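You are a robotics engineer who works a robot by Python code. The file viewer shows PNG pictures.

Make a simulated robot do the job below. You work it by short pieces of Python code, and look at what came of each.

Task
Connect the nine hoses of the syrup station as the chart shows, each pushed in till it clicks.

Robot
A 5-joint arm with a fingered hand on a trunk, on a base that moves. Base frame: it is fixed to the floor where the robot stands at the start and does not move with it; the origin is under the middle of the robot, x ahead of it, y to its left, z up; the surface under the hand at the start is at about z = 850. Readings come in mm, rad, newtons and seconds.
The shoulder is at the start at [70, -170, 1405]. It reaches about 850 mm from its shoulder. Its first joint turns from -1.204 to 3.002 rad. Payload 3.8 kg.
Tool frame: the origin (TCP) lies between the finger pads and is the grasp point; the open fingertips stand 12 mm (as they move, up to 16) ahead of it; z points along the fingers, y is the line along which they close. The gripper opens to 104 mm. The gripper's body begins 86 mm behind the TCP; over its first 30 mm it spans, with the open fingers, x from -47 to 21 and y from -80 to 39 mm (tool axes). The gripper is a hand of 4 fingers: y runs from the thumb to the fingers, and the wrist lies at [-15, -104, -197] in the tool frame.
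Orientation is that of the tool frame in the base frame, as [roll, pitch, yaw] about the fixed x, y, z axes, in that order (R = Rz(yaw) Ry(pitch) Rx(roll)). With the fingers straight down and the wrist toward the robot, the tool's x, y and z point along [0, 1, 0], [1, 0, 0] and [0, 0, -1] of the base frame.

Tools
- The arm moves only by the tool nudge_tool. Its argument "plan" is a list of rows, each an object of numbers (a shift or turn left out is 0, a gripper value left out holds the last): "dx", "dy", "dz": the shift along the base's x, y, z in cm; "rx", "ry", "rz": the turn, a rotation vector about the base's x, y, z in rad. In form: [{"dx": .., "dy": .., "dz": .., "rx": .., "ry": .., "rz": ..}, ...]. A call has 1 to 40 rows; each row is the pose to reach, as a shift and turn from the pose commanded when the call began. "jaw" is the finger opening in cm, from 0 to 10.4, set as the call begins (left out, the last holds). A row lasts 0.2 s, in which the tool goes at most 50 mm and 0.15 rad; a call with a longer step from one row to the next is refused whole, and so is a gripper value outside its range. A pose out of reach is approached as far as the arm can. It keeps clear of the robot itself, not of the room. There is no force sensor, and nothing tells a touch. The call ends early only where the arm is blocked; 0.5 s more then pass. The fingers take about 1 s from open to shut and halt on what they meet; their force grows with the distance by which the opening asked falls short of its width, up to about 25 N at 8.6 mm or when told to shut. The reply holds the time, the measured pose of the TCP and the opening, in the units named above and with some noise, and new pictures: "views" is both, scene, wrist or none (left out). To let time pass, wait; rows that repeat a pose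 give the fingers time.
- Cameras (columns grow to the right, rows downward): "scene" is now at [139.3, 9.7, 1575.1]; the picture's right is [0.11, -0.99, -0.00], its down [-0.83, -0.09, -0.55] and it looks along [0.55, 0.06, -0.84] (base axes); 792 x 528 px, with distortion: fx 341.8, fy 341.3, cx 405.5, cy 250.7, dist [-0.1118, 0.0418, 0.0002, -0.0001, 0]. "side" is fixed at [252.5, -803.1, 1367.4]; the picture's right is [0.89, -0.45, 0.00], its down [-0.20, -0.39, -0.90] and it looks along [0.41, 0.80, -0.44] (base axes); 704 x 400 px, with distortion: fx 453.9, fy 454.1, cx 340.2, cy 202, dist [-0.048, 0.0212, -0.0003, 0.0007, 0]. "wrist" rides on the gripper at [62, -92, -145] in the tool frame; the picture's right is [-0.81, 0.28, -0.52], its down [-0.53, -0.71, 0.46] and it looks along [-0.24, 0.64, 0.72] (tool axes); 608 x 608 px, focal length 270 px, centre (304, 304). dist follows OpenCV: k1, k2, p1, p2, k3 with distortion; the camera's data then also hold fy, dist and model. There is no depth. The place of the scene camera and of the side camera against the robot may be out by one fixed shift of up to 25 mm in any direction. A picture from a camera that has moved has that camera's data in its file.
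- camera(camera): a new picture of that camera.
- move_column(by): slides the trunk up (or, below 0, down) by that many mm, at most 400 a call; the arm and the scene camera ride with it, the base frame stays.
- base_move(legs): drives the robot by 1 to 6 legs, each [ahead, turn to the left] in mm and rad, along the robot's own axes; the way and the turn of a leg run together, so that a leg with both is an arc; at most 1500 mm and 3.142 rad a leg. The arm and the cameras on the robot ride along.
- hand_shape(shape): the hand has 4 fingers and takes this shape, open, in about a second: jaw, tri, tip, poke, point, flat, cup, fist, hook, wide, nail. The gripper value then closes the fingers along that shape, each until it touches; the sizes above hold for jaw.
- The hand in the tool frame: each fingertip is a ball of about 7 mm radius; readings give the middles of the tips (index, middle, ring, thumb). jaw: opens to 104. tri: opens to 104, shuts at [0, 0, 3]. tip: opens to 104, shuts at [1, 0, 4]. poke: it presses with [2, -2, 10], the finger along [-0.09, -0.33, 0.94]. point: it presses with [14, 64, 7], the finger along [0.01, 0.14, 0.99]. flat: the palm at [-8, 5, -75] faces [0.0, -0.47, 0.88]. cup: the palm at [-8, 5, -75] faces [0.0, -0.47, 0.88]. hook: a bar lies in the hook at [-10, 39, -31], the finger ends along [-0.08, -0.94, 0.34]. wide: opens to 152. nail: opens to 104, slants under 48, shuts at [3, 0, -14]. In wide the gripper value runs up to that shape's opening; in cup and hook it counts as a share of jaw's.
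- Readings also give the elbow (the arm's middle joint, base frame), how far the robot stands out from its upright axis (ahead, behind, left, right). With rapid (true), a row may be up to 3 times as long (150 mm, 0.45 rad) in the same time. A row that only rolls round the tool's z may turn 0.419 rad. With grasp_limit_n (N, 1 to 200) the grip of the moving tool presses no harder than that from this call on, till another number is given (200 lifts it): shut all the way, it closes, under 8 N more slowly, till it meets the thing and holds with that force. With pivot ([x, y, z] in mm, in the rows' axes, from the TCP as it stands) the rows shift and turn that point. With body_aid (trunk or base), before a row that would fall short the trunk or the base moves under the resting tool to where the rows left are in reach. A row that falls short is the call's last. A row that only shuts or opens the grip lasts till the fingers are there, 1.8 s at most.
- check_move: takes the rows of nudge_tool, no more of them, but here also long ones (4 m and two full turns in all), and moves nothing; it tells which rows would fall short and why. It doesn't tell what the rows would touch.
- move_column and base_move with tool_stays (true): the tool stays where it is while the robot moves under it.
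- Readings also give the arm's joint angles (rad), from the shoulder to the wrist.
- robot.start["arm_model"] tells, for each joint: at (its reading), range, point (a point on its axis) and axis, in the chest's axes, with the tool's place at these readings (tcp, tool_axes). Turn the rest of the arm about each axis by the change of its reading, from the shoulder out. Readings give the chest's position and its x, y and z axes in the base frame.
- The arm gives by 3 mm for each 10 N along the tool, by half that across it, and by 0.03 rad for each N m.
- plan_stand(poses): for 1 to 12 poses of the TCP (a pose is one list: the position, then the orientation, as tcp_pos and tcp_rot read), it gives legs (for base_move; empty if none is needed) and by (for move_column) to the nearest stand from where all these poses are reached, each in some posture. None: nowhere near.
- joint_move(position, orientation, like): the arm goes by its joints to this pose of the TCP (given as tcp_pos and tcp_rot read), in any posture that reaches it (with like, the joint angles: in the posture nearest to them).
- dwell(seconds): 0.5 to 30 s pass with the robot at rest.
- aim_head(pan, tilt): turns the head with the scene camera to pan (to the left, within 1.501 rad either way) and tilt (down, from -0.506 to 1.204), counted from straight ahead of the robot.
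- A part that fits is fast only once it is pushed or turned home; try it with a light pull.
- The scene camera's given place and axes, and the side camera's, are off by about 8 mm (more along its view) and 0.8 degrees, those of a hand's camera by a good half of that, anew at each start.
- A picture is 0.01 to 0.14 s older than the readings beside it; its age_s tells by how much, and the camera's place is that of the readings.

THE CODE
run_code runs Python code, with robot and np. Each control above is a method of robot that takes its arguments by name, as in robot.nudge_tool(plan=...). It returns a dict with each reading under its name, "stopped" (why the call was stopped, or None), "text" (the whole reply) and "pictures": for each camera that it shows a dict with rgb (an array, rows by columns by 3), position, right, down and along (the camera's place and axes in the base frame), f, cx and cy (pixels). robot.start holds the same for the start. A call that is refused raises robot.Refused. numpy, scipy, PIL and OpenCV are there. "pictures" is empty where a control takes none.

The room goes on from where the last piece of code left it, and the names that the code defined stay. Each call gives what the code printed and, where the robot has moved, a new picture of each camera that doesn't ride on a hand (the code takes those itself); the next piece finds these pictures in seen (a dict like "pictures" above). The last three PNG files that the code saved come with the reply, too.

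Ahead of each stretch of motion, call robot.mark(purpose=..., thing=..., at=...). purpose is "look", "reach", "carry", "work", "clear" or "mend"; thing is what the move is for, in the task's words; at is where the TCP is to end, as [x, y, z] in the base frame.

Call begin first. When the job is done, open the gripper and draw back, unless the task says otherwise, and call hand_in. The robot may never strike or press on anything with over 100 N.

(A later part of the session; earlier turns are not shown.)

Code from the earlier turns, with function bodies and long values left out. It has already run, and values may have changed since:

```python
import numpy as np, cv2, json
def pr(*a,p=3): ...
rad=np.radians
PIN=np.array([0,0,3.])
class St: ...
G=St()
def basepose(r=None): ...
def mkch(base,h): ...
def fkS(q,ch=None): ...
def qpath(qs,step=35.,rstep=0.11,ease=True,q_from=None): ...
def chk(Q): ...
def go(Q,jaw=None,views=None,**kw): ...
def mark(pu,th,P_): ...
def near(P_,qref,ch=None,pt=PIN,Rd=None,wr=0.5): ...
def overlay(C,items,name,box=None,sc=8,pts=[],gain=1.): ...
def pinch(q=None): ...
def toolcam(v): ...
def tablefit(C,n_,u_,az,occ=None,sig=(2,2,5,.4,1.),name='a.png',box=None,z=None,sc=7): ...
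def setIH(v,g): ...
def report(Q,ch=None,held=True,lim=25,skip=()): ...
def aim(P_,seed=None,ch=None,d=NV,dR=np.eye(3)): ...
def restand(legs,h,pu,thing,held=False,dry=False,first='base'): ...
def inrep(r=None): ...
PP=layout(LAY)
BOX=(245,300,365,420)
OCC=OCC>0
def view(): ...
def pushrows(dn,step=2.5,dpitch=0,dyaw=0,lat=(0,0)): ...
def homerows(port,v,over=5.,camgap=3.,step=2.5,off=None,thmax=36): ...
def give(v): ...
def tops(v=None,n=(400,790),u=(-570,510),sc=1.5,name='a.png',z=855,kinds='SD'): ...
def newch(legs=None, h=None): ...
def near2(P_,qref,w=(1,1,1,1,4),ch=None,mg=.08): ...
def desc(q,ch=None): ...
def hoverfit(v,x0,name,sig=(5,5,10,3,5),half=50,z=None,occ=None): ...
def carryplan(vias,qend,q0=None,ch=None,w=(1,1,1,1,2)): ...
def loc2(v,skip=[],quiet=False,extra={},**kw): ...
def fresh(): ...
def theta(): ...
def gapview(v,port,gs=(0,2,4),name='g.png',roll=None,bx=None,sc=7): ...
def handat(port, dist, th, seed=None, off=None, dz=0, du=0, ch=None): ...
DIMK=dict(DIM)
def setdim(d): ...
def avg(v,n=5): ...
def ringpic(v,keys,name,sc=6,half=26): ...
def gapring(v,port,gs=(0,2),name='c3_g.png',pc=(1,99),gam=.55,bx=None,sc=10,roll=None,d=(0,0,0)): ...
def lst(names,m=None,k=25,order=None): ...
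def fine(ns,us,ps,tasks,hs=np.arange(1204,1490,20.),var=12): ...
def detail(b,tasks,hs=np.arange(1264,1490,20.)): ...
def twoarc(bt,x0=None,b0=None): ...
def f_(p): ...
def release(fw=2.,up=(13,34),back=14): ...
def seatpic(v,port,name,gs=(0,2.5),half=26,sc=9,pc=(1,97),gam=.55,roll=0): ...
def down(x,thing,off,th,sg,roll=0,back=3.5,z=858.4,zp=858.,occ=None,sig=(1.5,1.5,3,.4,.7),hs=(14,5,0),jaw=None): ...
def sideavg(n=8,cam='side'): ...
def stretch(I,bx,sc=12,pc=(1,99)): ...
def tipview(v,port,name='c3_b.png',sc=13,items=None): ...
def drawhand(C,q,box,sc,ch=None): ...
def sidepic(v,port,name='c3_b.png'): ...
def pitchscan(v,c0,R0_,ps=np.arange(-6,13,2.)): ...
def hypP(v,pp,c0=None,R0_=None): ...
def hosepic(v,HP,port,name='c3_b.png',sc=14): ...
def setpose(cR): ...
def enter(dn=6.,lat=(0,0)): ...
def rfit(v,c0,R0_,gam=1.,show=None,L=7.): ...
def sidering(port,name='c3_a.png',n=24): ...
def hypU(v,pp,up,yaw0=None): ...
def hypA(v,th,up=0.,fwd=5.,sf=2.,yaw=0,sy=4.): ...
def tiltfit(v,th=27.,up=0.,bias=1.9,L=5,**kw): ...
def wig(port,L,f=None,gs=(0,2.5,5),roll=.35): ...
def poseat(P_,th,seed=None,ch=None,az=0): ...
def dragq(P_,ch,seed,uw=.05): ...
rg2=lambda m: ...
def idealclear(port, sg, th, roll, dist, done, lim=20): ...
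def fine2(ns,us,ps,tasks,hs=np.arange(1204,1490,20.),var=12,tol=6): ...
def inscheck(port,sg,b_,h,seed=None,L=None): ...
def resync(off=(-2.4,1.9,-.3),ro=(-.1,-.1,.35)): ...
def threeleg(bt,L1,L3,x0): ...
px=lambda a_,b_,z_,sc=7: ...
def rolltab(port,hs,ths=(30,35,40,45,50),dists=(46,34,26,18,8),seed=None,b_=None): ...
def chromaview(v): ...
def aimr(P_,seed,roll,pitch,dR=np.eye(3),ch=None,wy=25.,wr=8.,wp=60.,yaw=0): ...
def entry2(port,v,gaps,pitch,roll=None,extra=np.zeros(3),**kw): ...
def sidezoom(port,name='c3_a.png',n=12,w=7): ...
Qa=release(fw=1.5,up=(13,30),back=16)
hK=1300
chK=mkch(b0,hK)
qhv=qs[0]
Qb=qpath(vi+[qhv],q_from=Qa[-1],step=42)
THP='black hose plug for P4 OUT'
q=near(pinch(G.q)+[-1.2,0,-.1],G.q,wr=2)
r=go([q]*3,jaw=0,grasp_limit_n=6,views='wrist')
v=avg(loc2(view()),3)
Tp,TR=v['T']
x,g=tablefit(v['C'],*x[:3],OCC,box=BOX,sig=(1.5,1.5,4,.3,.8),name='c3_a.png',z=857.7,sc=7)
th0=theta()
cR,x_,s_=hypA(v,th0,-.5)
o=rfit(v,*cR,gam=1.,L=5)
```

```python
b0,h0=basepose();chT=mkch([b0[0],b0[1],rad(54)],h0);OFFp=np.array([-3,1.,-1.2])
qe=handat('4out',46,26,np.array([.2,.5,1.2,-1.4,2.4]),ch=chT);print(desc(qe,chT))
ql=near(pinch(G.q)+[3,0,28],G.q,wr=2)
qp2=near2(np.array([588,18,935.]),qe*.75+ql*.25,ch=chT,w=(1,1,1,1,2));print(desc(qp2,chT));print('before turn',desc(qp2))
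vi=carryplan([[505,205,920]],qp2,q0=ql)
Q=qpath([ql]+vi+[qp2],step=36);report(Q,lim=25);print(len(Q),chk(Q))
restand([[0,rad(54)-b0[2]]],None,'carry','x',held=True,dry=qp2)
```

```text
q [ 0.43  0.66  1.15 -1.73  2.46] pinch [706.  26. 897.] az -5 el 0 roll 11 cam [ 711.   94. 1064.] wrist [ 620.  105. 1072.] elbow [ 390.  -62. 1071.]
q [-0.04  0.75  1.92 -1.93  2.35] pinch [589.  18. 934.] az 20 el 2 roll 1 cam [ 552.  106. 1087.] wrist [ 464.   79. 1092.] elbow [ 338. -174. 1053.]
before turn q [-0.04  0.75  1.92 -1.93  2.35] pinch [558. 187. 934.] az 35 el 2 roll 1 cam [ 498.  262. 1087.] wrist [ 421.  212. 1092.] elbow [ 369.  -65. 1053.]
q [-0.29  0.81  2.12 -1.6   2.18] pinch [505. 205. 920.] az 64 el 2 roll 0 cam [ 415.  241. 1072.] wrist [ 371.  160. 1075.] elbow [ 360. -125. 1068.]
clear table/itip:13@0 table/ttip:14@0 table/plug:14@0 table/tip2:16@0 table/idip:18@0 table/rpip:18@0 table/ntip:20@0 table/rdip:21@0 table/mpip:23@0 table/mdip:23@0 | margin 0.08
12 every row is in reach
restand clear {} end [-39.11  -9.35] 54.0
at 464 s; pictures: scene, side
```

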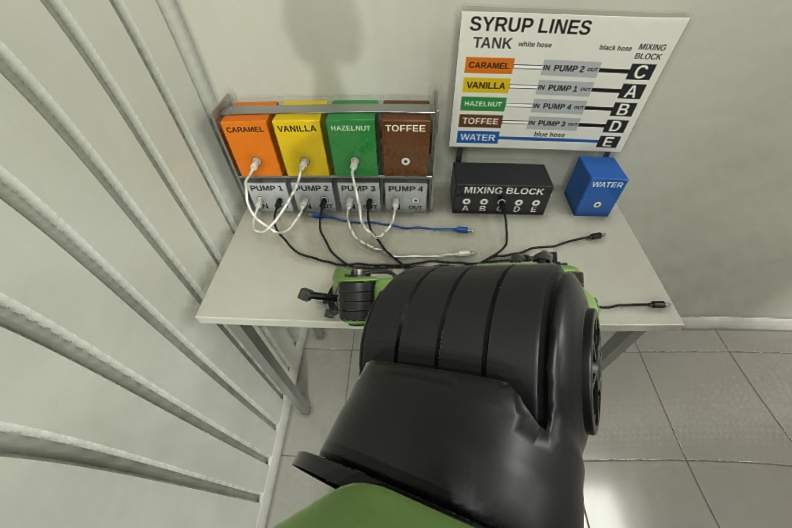

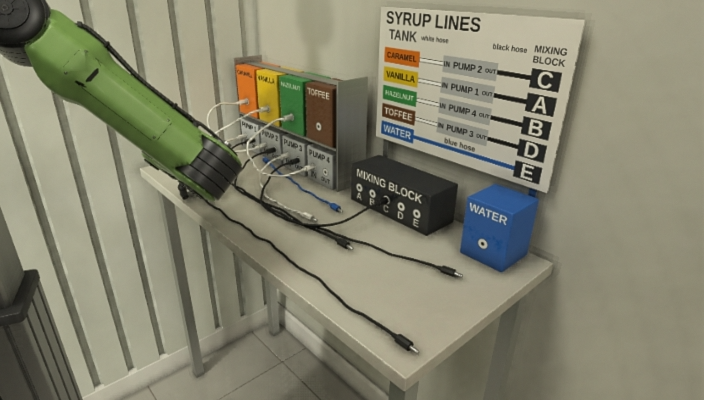

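```python
chT=mkch([b0[0],b0[1],rad(51.5)],h0)
qe,ro,e=aim(PP['4out']-[13,0,0]-OFFp,qe,chT);print(ro,e,desc(qe,chT))
qp2=near2(np.array([590,10,930.]),qe*.7+ql*.3,ch=chT,w=(1,1,1,1,2),mg=.2);print(desc(qp2,chT));print('before turn',desc(qp2))
vi=carryplan([[500,212,918]],qp2,q0=ql)
Q=qpath([ql]+vi+[qp2],step=36);report(Q,lim=25);print(len(Q),chk(Q))
THP='black hose plug to P4 OUT'
mark('carry',THP,fkS(qp2)[0]);r=go(Q,jaw=0,grasp_limit_n=13)
restand([[0,rad(51.5)-b0[2]]],None,'carry',THP,held=True);newch(legs=True)
v=avg(fresh(),2);cR,th_=tiltfit(v,23,up=-.5,bias=1.2,fwd=4,yaw=-3);overlay(toolcam(v),[cR],'c3_a.png',box=BOX,sc=7,gain=1.6)
```

```text
12.986258164625028 6.399550556146639e-06 q [ 0.44  0.63  1.19 -1.68  2.37] pinch [707.  26. 896.] az 0 el 0 roll 12 cam [ 707.   89. 1066.] wrist [ 616.   92. 1074.] elbow [ 383.  -73. 1066.]
q [-0.07  0.75  1.94 -1.81  2.26] pinch [591.  10. 929.] az 26 el 2 roll 1 cam [ 543.   91. 1083.] wrist [ 459.   54. 1087.] elbow [ 326. -196. 1052.]
before turn q [-0.07  0.75  1.94 -1.81  2.26] pinch [553. 206. 929.] az 45 el 2 roll 1 cam [ 482.  268. 1083.] wrist [ 414.  206. 1087.] elbow [ 366.  -72. 1052.]
q [-0.31  0.81  2.13 -1.53  2.13] pinch [500. 212. 918.] az 69 el 3 roll 0 cam [ 406.  240. 1070.] wrist [ 369.  156. 1073.] elbow [ 360. -129. 1070.]
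clear table/itip:14@0 table/ttip:14@0 table/plug:14@0 table/tip2:16@0 table/idip:18@0 table/rpip:19@0 table/rdip:21@0 table/ntip:21@0 table/mpip:23@0 table/mdip:24@0 | margin 0.2
10 every row is in reach
t 466.2 stop None pinch [549.6 206.  926.9] err [-3.8 -0.2 -2.2] [0.44 0.34 0.09] gap 12.1 dq [-0.002 -0.006  0.008  0.002  0.004] base [-39.1  -9.3] 69.71 1301.2
restand clear {} end [-39.11  -9.35] 51.5
t 468.1 stop None pinch [588.5  11.2 927.9] err [  35.6 -196.1   -1.2] [  0.54   0.1  -18.09] gap 11.5 dq [-0.004 -0.004  0.008  0.002  0.004] base [-39.1  -9.3] 69.71 1301.2
stand [-38.9 -10.1] 51.4 1301.2 raw [ -38.9  -10.1 1300.9]
marks 4out A B D E p4a p4b p4m p4o m0 m1 m2 m3 lB lC maxres 0.26 d [-0.   0.6 -0.7 -0.3 -0.1  0.5] pinch [588.5  11.2 927.4] off [-2.8  2.6 -1.8]
theta 23 fit [ 4.1 -0.5 -0.5 -8.7  0.1] 350 rfit [0.5 0.  0.4 5.7 0.  7.8 0.9] rms 0.018
theta 17.5 fit [ 4.5 -0.6 -0.5 -4.1  0.1] 357 rfit [-0.  -0.1 -0.1 -1.  -0.   7.7  0.9] rms 0.016
-> theta 20.2 [ 4.2 -0.6 -0.5 -6.6  0.1]
at 469 s; pictures: scene, side, c3_a.png
```

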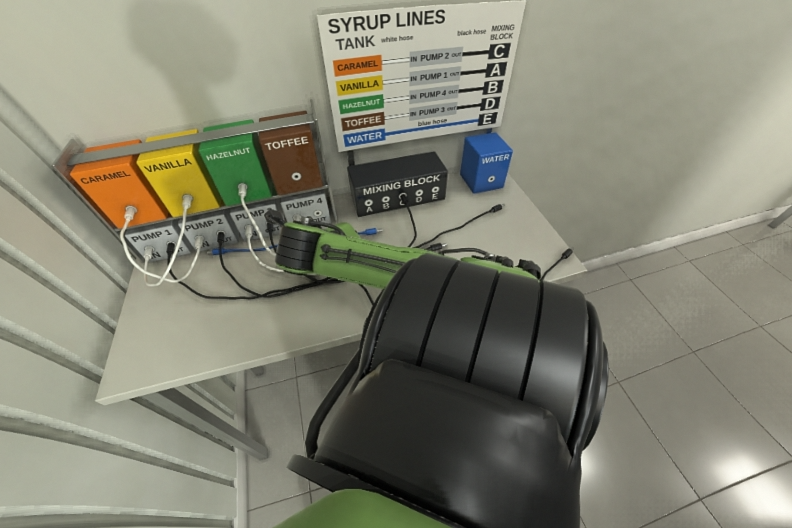

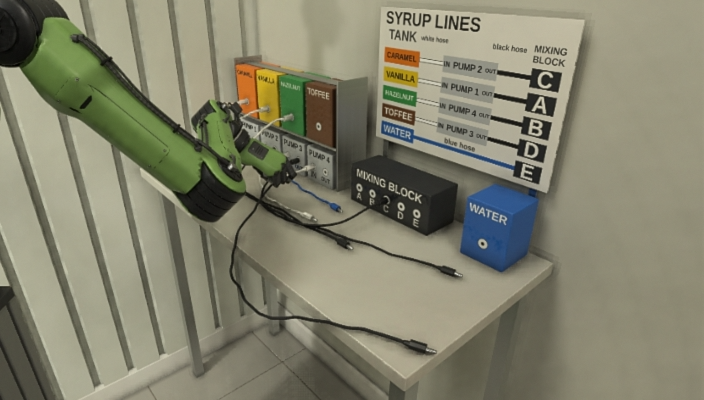

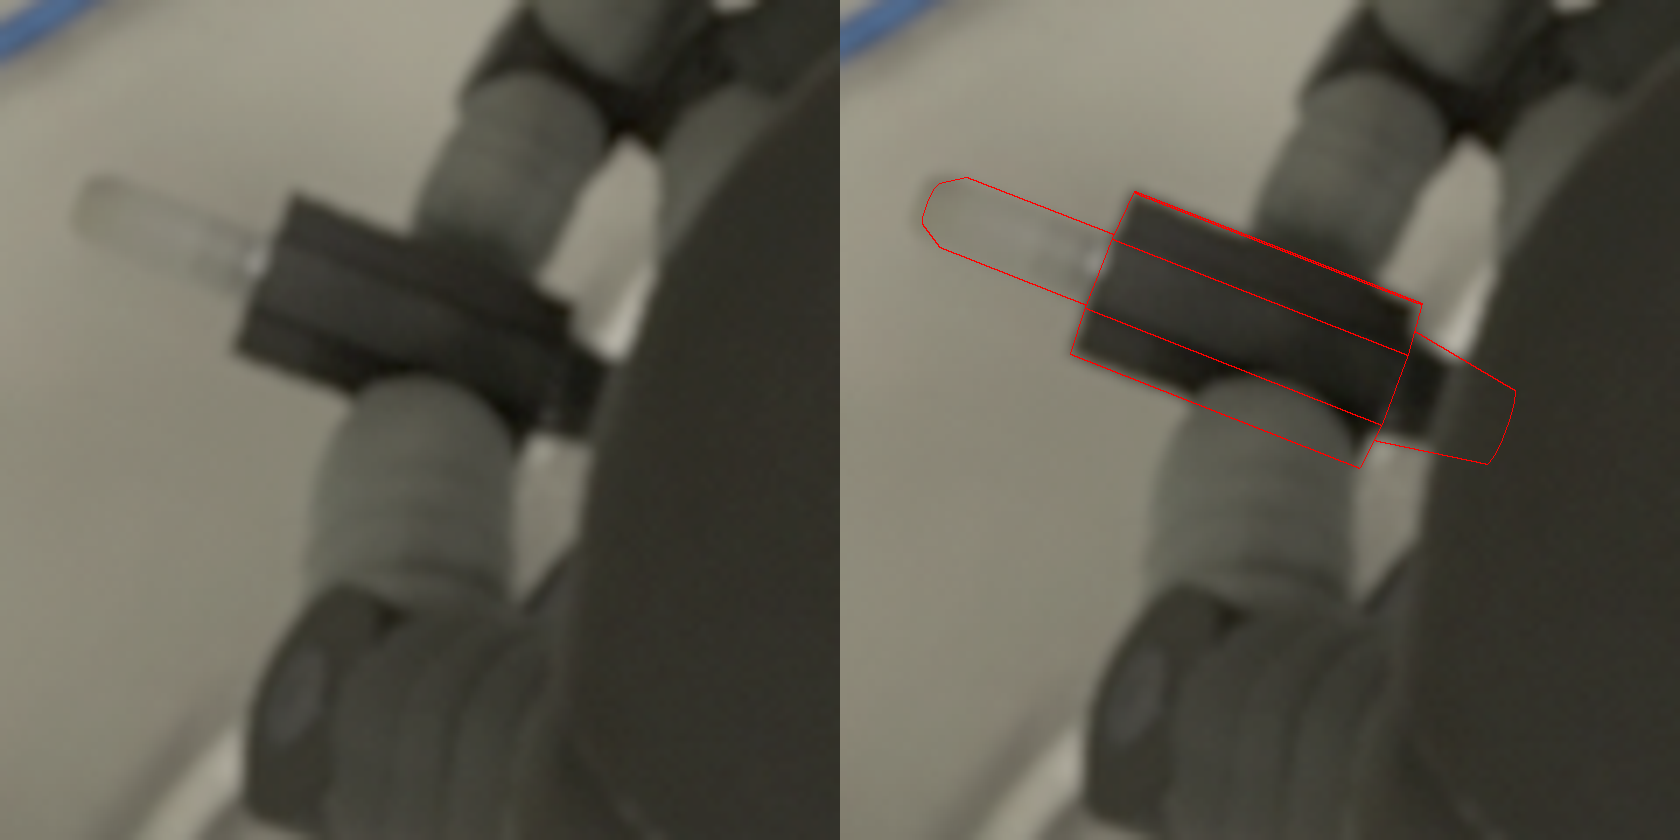

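```python
setpose(cR);OFFp=np.array([-2.8,2.4,-1.6]);dd=np.array([np.cos(rad(3)),0,np.sin(rad(3))])
qe,ro,e=aim(PP['4out']-[12,0,0]-OFFp,qe,d=dd);print(ro,e,desc(qe))
qm=near2(np.array([660,14,912.]),qe*.65+G.q*.35,w=(1,1,1,1,2),mg=.15);print(desc(qm))
Q=qpath([qm,qe],step=30);report(Q,lim=25);print(len(Q),chk(Q))
mark('carry',THP,fkS(qe)[0]);r=go(Q,views='wrist')
v=avg(loc2(view()),3);cR,th_=tiltfit(v,20,up=-.5,bias=1.2,fwd=4,yaw=-6);setpose(cR);Tp,TR=v['T'];pr('tip-port',Tp+TR@G.tip-PP['4out'],'axis',np.degrees((TR@G.ax)[1:]),p=1)
tipview(v,'4out','c3_a.png');Cs_=sidezoom('4out','c3_b.png',n=4,w=8)
```

```text
12.230534629314251 6.5434136291975095e-06 q [ 0.43  0.63  1.19 -1.67  2.32] pinch [707.  25. 896.] az 0 el 3 roll 12 cam [ 707.   90. 1064.] wrist [ 615.   89. 1074.] elbow [ 383.  -76. 1066.]
q [ 0.23  0.67  1.52 -1.8   2.3 ] pinch [660.  14. 912.] az 7 el 4 roll 7 cam [ 647.   92. 1074.] wrist [ 556.   81. 1082.] elbow [ 359. -122. 1050.]
clear rack/ntip:8@7 4in/tip2:10@7 | margin 0.2
8 every row is in reach
t 471.4 stop None pinch [704.8  28.9 894.7] err [-2.4  3.5 -1.2] [ 0.26 -0.3   0.08] gap 10.4 dq [-0.009 -0.004  0.015  0.     0.011] base [-38.9 -10.1] 51.4 1301.2
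marks 4out p4a p4b p4m maxres 0.28 d [-0.1 -0.  -1.3  3.5 -0.4  0.2] pinch [704.2  28.4 892.9] off [-3.1  3.  -3. ]
theta 20 fit [ 4.4 -0.4 -0.5 -2.5  0.2] 260 rfit [ 0.  -0.1  0.2  0.1 -0.   7.8  0.8] rms 0.022
theta 21.3 fit [ 4.3 -0.4 -0.5 -3.4  0.2] 258 rfit [ 0.2 -0.   0.3  1.6  0.   7.8  0.8] rms 0.022
-> theta 20.8 [ 4.3 -0.4 -0.5 -2.8  0.2]
tip-port [-12.3   2.9  -0.9] axis [3.9 3.8]
at 471 s; pictures: scene, side, c3_a.png, c3_b.png
```

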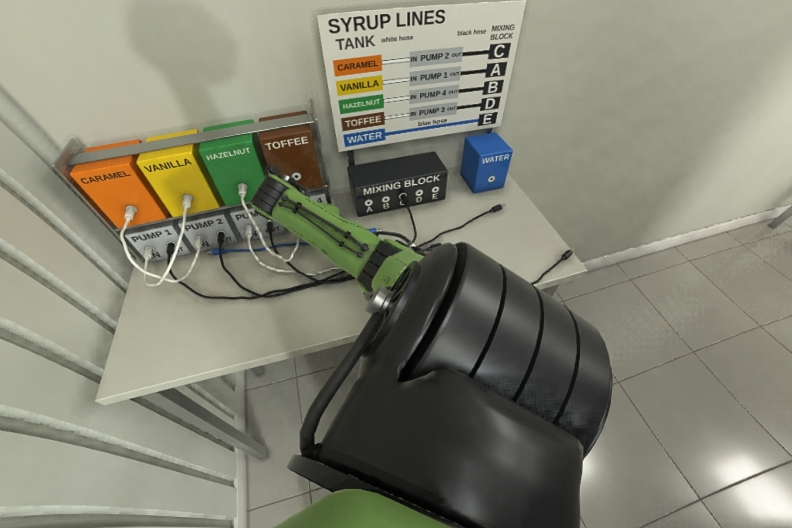

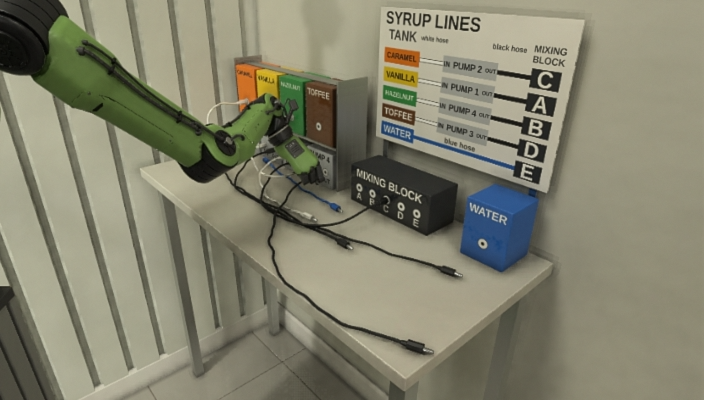

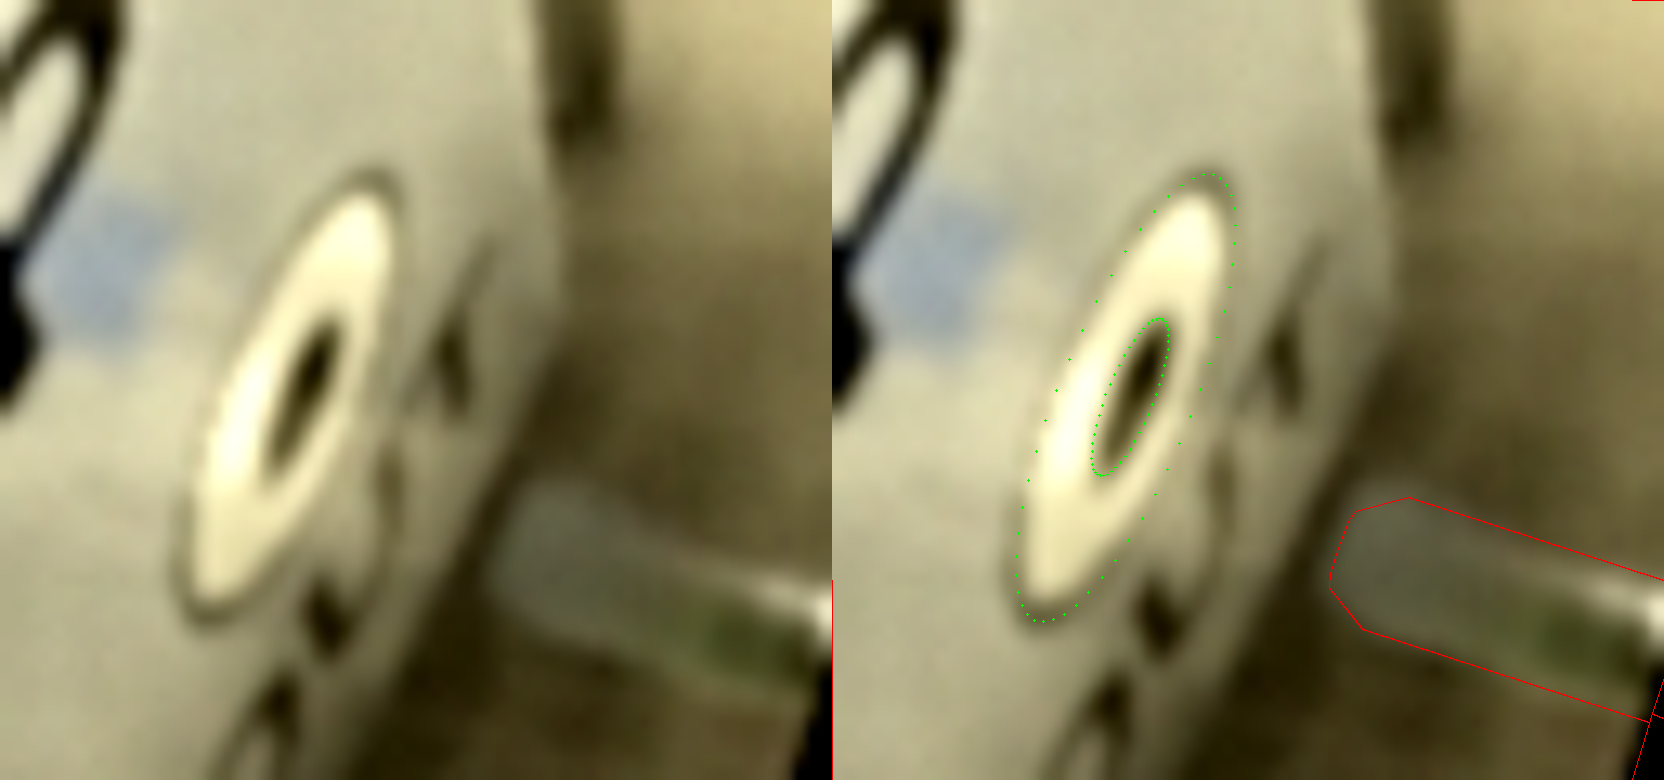

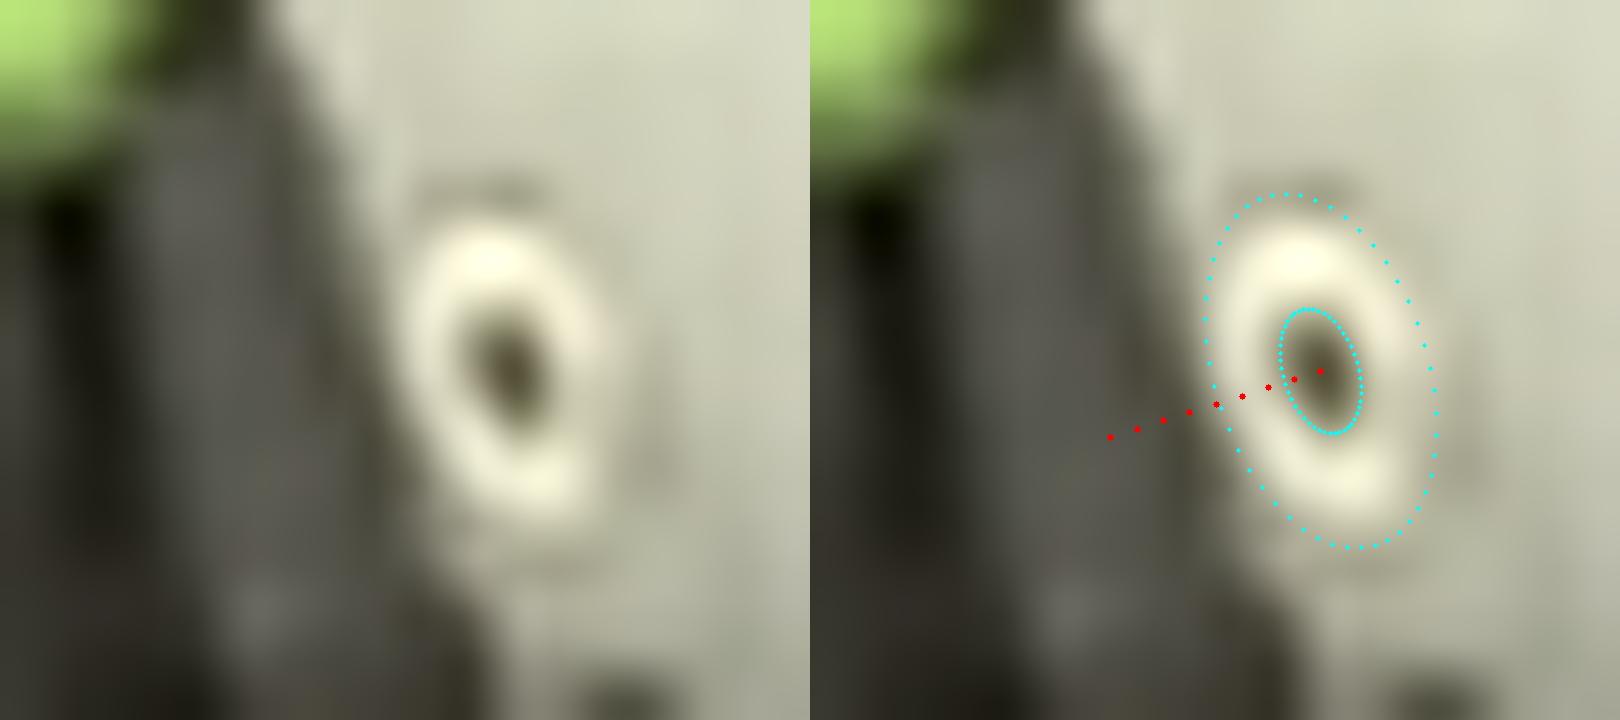

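```python
Q=entry2('4out',v,[9,5.5,2.5],3.3,wr=0,yaw=.5,extra=np.array([0,.2,-.6]));report(Q,lim=14);print(chk(Q))
mark('carry',THP,fkS(Q[-1])[0]);r=go(Q,views='wrist')
v=avg(loc2(view()),3);cR,th_=tiltfit(v,20.5,up=-.5,bias=1.2,fwd=4,yaw=-3);setpose(cR);Tp,TR=v['T'];pr('tip-port',Tp+TR@G.tip-PP['4out'],'axis',np.degrees((TR@G.ax)[1:]),p=1);print(give(v)[0].round(1).tolist())
tipview(v,'4out','c3_a.png');Cs_=sidezoom('4out','c3_b.png',n=8,w=8)
```

```text
9 [ 0.47  0.63  1.15 -1.68  2.36] yaw,pitch [0.5 3.5] roll 13.1
5.5 [ 0.48  0.63  1.12 -1.67  2.35] yaw,pitch [0.5 3.3] roll 13.2
2.5 [ 0.49  0.63  1.11 -1.66  2.35] yaw,pitch [0.5 3.3] roll 13.4
clear rack/ntip:-2@2 4in/tip2:9@2 rack/cam:11@2 | margin 0.33
every row is in reach
t 472.5 stop None pinch [712.9  26.1 895.1] err [-4.   1.5 -1.4] [ 0.27 -0.23  0.07] gap 10.3 dq [-0.009 -0.004  0.017 -0.005  0.007] base [-38.9 -10.1] 51.4 1301.2
marks p4a p4b p4m maxres 0.08 d [ 0.1  1.6 -0.7 -0.3  0.1  0.1] pinch [713.3  27.8 894.1] off [-3.7  3.1 -2.4]
theta 20.5 fit [ 4.4 -0.4 -0.5 -3.3  0.2] 278 rfit [0.4 0.1 0.4 3.1 0.  7.8 0.8] rms 0.027
theta 18.2 fit [ 4.6 -0.3 -0.5 -1.8  0.2] 286 rfit [0.1 0.  0.4 0.1 0.  7.7 0.8] rms 0.025
-> theta 19.5 [ 4.5 -0.6 -0.5 -3.   0.1]
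tip-port [-3.  -0.2  0.6] axis [-0.1  4.3]
[[-4.1, 1.4, -1.4], [-2.8, 2.6, -0.6], [-3.6, 1.6, -2.0]]
at 473 s; pictures: scene, side, c3_a.png, c3_b.png
```

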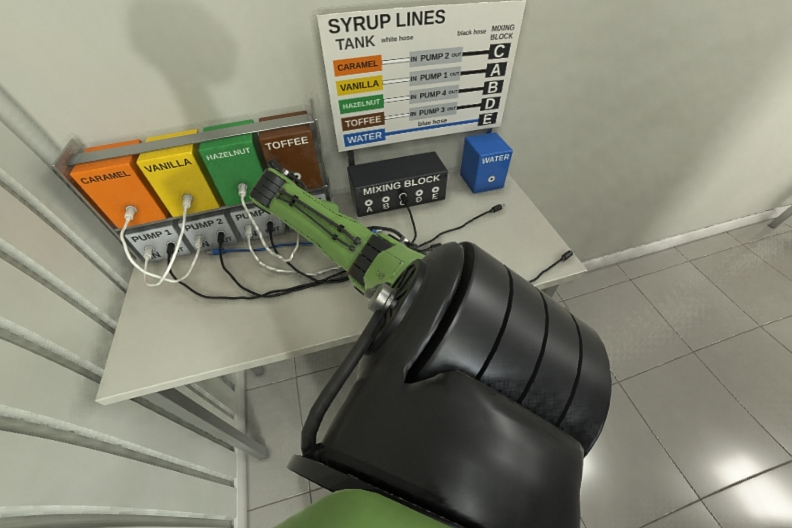

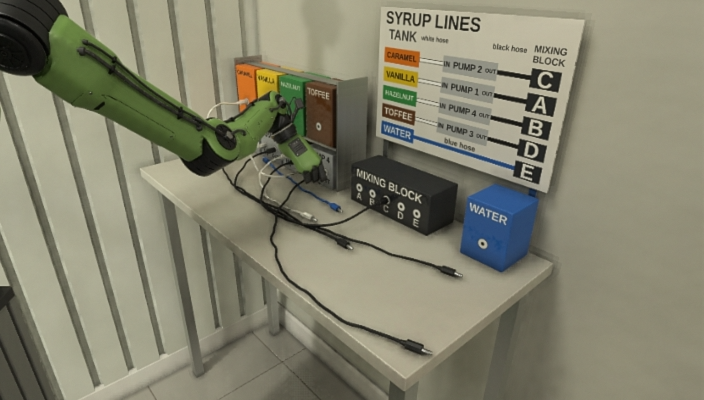

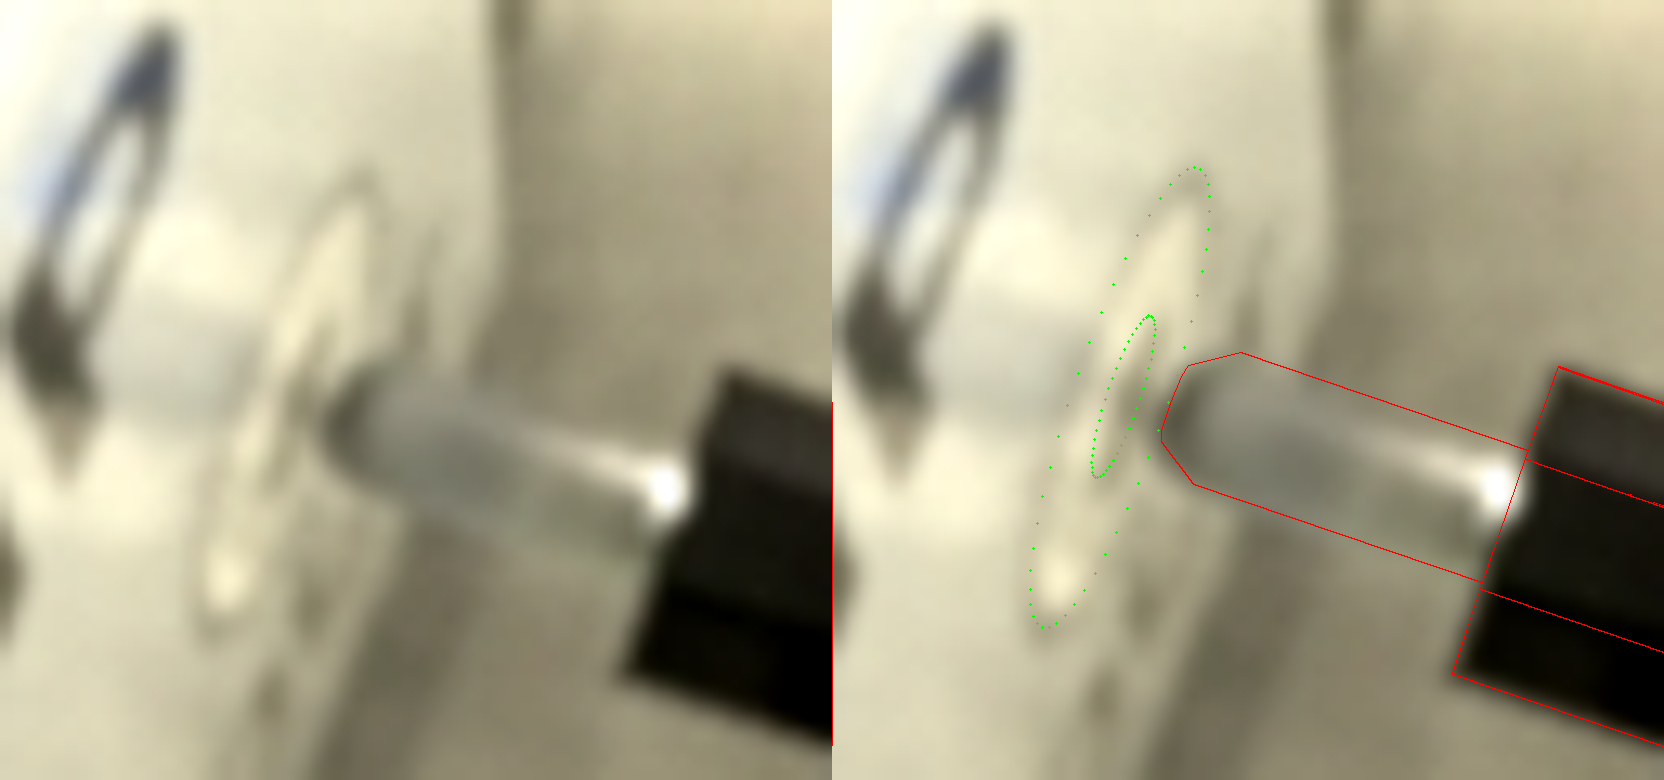

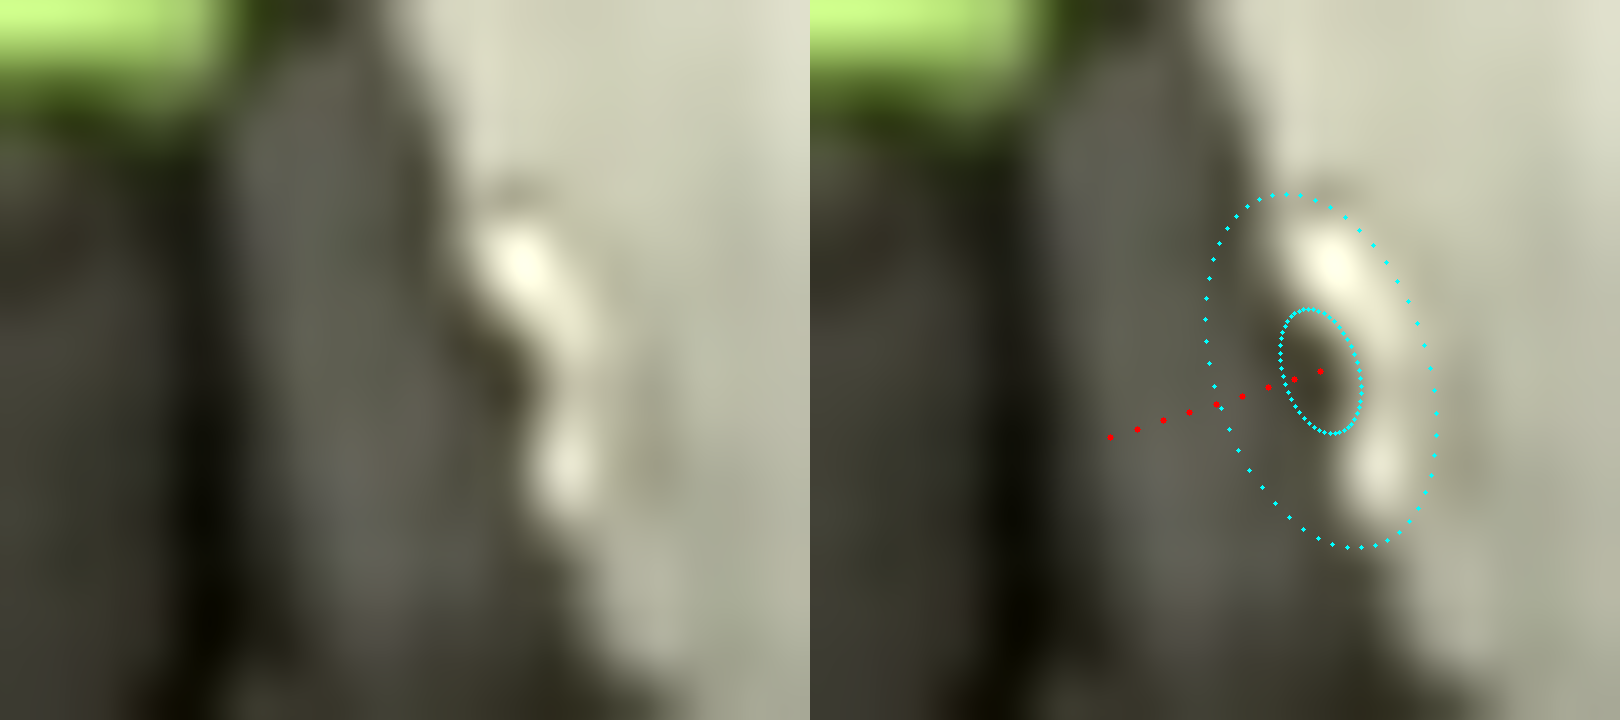

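```python
THING='black hose plug into P4 OUT'
qa_=pushrows(1.2,step=1.7,lat=(0,-.7))[-1];p_,R=fkS(qa_);Q=[qa_];q=qa_
for d_,pp in ((1.7,.3),(3.5,.6),(5.5,1.2)):
    a_=R@G.ax+[0,0,rad(pp)];a_/=np.linalg.norm(a_);q=aim(p_+R@G.tip+[d_,0,0],q,d=a_)[0];Q.append(q)
report(Q,lim=12);mark('work',THING,fkS(Q[-1])[0]);r=go(Q,views='wrist')
v=avg(loc2(view()),1);print(give(v)[0].round(1).tolist(),r['fingertips'][0],r['fingertips'][3]);Tp,TR=v['T'];pr('kept tip-port',Tp+TR@G.tip-PP['4out'],p=1)
tipview(v,'4out','c3_a.png')
```

```text
clear rack/ntip:-8@3 rack/cam:8@3 4in/tip2:8@3 | margin 0.35
t 473.9 stop None pinch [720.   28.5 893. ] err [-3.8  3.9 -2.1] [ 0.22 -0.05  0.02] gap 10.3 dq [-0.009 -0.005  0.016 -0.003  0.01 ] base [-38.9 -10.1] 51.4 1301.2
marks p4a p4m maxres 0.03 d [ 0.2 -0.1 -0.1 -0.   0.1 -0. ] pinch [719.7  27.8 892.5] off [-4.1  3.2 -2.7]
[[-3.8, 3.8, -2.1], [-3.0, 3.1, -1.3], [-4.7, 2.6, -2.9]] [3.1, 12.1, -14.1] [2.9, -15.0, -14.9]
kept tip-port [ 3.4 -0.1 -0.4]
at 474 s; pictures: scene, side, c3_a.png
```

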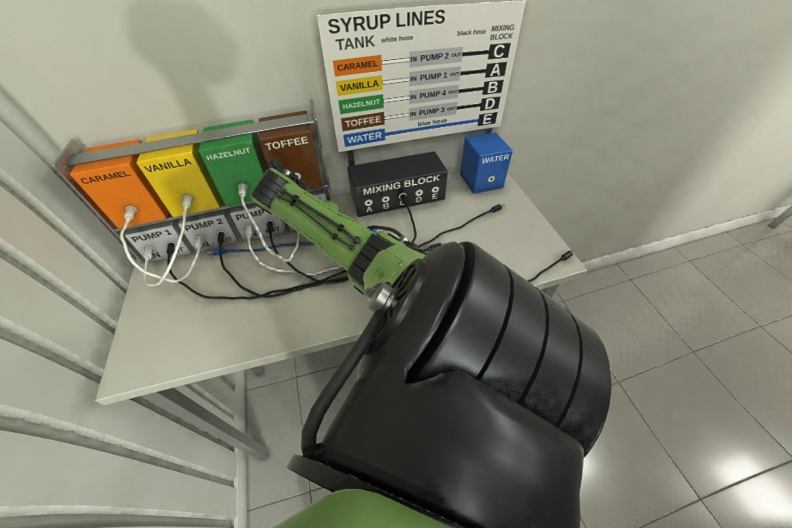

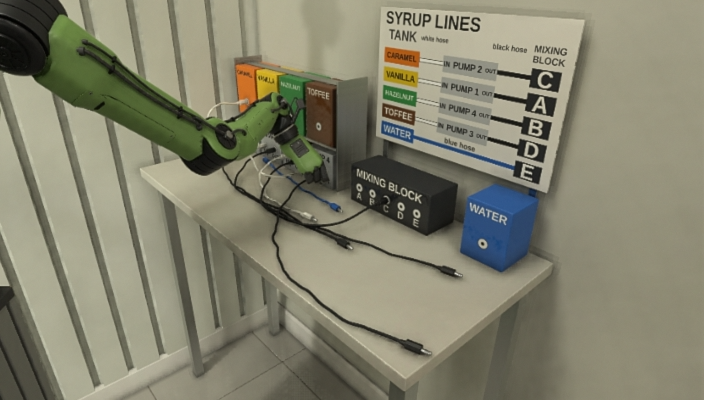

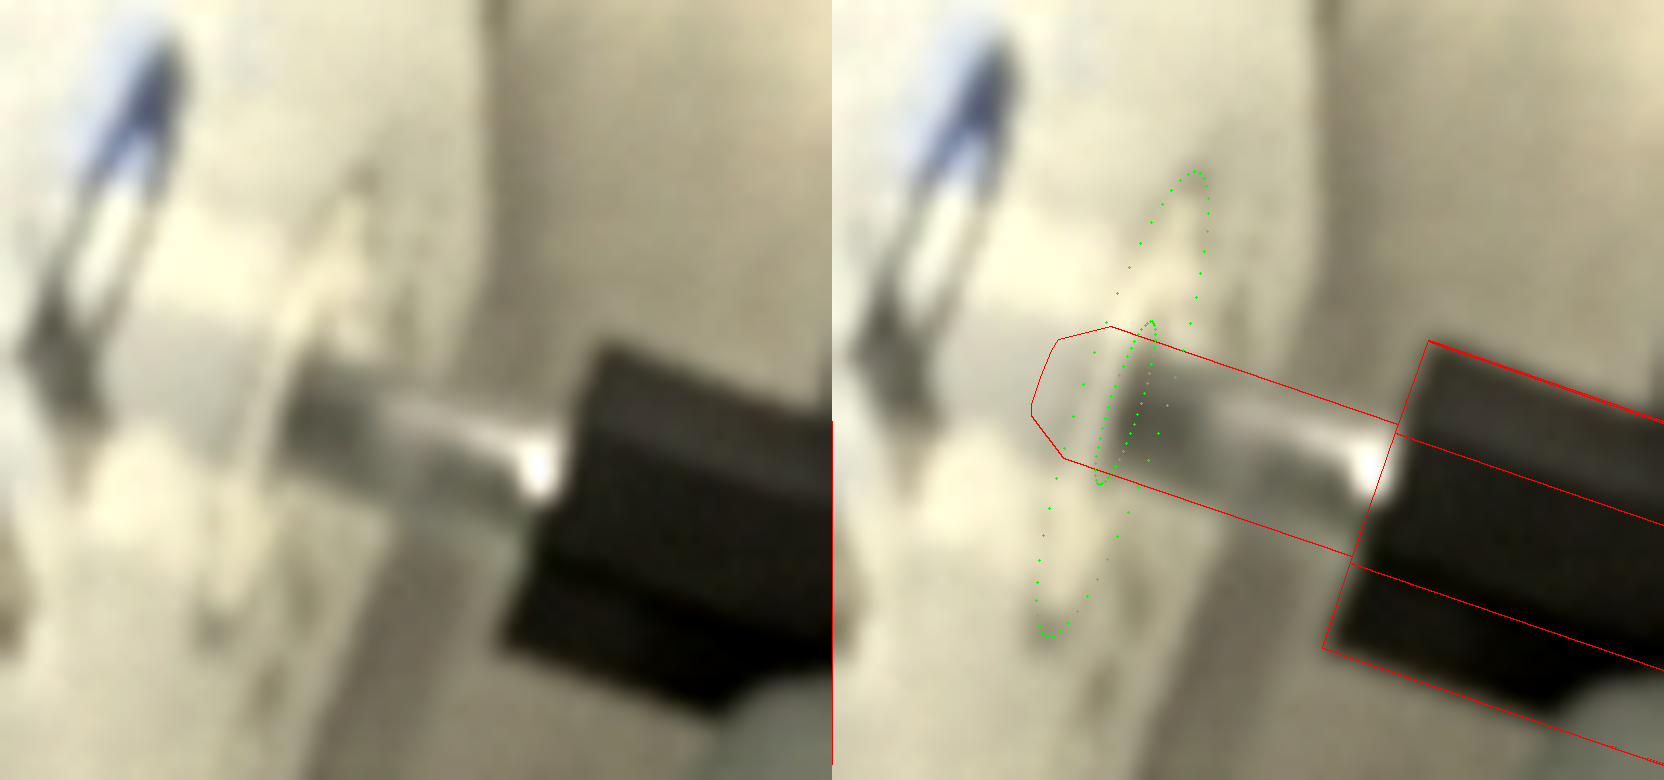

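```python
Q=homerows('4out',v,over=13,camgap=7,off=[0,3.1,-2.0]);report(Q[:6],held=False,lim=12);print(len(Q),chk(Q),desc(Q[-1]))
mark('work',THING,fkS(Q[-1])[0]);r=go(Q[:4],jaw=0,grasp_limit_n=13);r=go(Q[4:],jaw=0,grasp_limit_n=24,views='wrist')
v=avg(loc2(view()),2);print(give(v)[0].round(1).tolist(),r['fingertips'][0],r['fingertips'][3]);Tp,TR=v['T'];print((Tp+TR@PIN-PP['4out']).round(1))
gapview(v,'4out',(0,2,4),'c3_a.png',bx=(250,310,340,400),sc=5)
```

```text
swivel 9 cam gap 8.044489317063949 travel [20.9 -0.1  3.1] axis from [ 2.3 -3.3] roll 17.137890969369213
clear rack/cam:2@5 rack/tip2:3@5 rack/itip:4@5 rack/ttip:4@5 rack/idip:7@5 4in/tip2:8@0 rack/imid:11@5 | margin 0.4
9 every row is in reach q [ 0.54  0.64  1.01 -1.53  2.4 ] pinch [745.  25. 898.] az 0 el 0 roll 17 cam [ 738.   75. 1071.] wrist [ 646.   82. 1075.] elbow [ 398.  -59. 1083.]
t 475.0 stop None pinch [728.2  27.7 895.5] err [-4.8  3.  -1.5] [ 0.15 -0.08  0.2 ] gap 10.5 dq [-0.015 -0.005  0.022 -0.008  0.008] base [-38.9 -10.1] 51.4 1301.2
t 476.3 stop None pinch [735.1  26.9 896.2] err [-9.5  2.2 -1.9] [ 0.02 -0.02 -0.16] gap 10.3 dq [-0.021 -0.008  0.029 -0.016  0.018] base [-38.9 -10.1] 51.4 1301.2
marks  maxres 0.0 d [0. 0. 0. 0. 0. 0.] pinch [734.8  27.  896.1] off [-9.8  2.3 -2. ]
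[[-9.5, 2.2, -1.9], [-7.3, 2.5, -4.0], [-10.2, 2.3, -2.1]] [3.1, 12.1, -14.5] [-0.4, -13.1, -16.3]
[-14.   -0.3   0.9]
at 476 s; pictures: scene, side, c3_a.png
```

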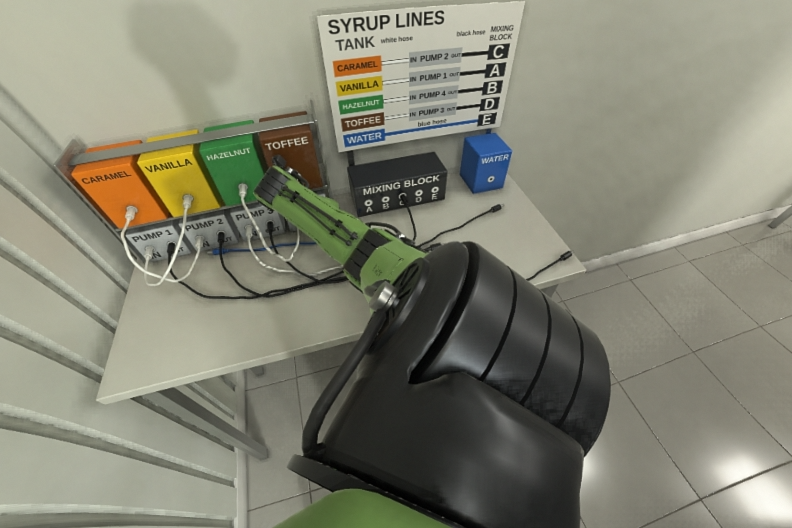

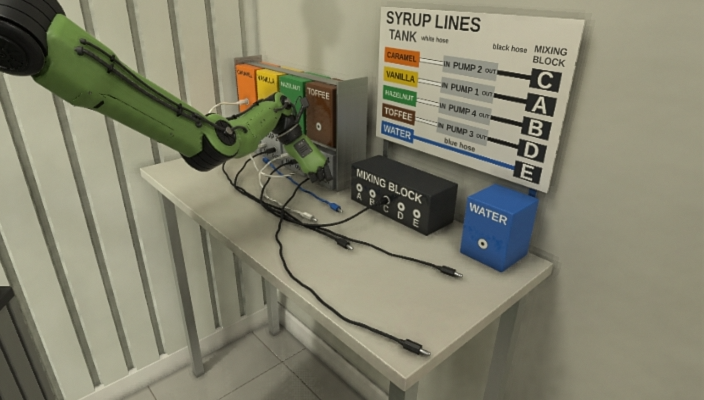

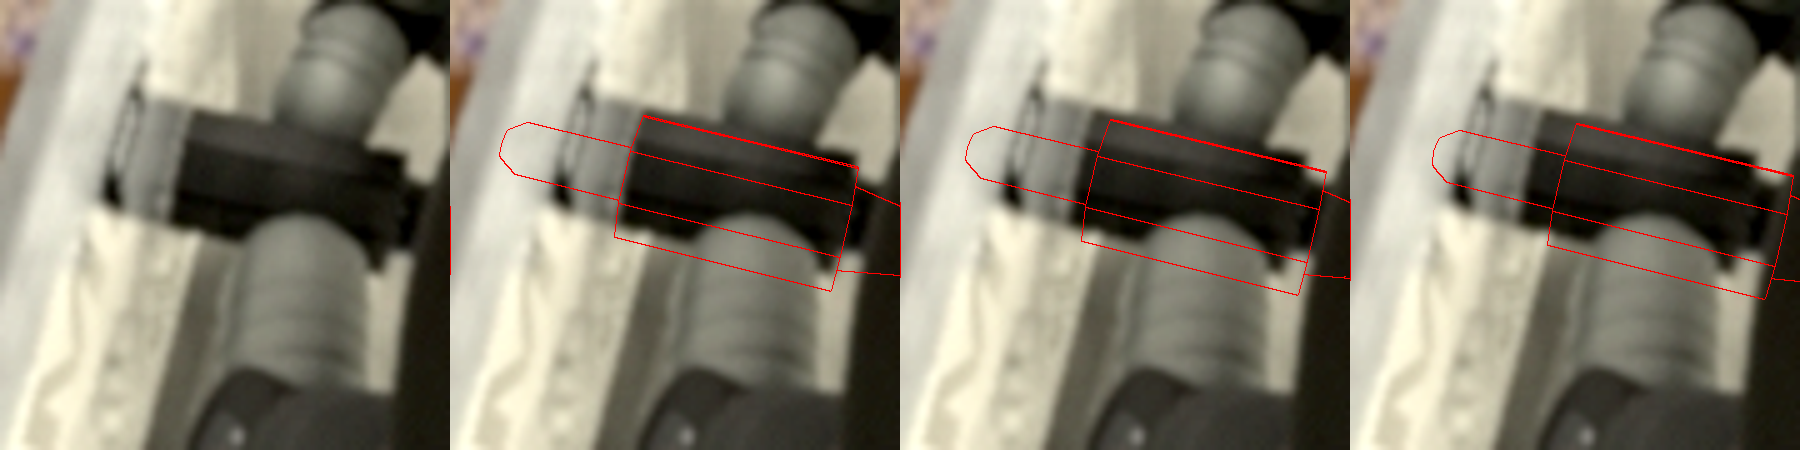

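```python
Q=pushrows(-15,step=5);mark('work','black hose plug in P4 OUT, light pull',fkS(Q[-1])[0]);r=go(Q,jaw=0,grasp_limit_n=18,views='wrist')
v=avg(loc2(view()),2);print(give(v)[0].round(1).tolist(),r['fingertips'][0],r['fingertips'][3]);Tp,TR=v['T'];print((Tp+TR@PIN-PP['4out']).round(1))
gapview(v,'4out',(0,2,4),'c3_a.png',bx=(250,310,340,400),sc=5)
tops(None,name='c3_b.png',kinds='D',n=(400,760),u=(-570,200),sc=2.2,z=856)
```

```text
t 477.4 stop None pinch [730.1  28.  895.1] err [ 0.6  3.3 -2.9] [ 0.44 -0.26  0.21] gap 8.3 dq [-0.002 -0.004  0.002  0.008  0.003] base [-38.9 -10.1] 51.4 1301.2
marks p4a maxres 0.02 d [-0.  -0.5 -0.1  0.1 -0.  -0. ] pinch [729.3  27.6 895. ] off [-0.3  2.8 -3.1]
[[0.5, 3.2, -2.9], [-0.1, 2.9, -1.0], [-1.1, 3.3, -3.1]] [4.4, 12.2, -12.5] [4.0, -13.1, -14.9]
[-19.4   0.3  -0.2]
at 477 s; pictures: scene, side, c3_a.png, c3_b.png
```

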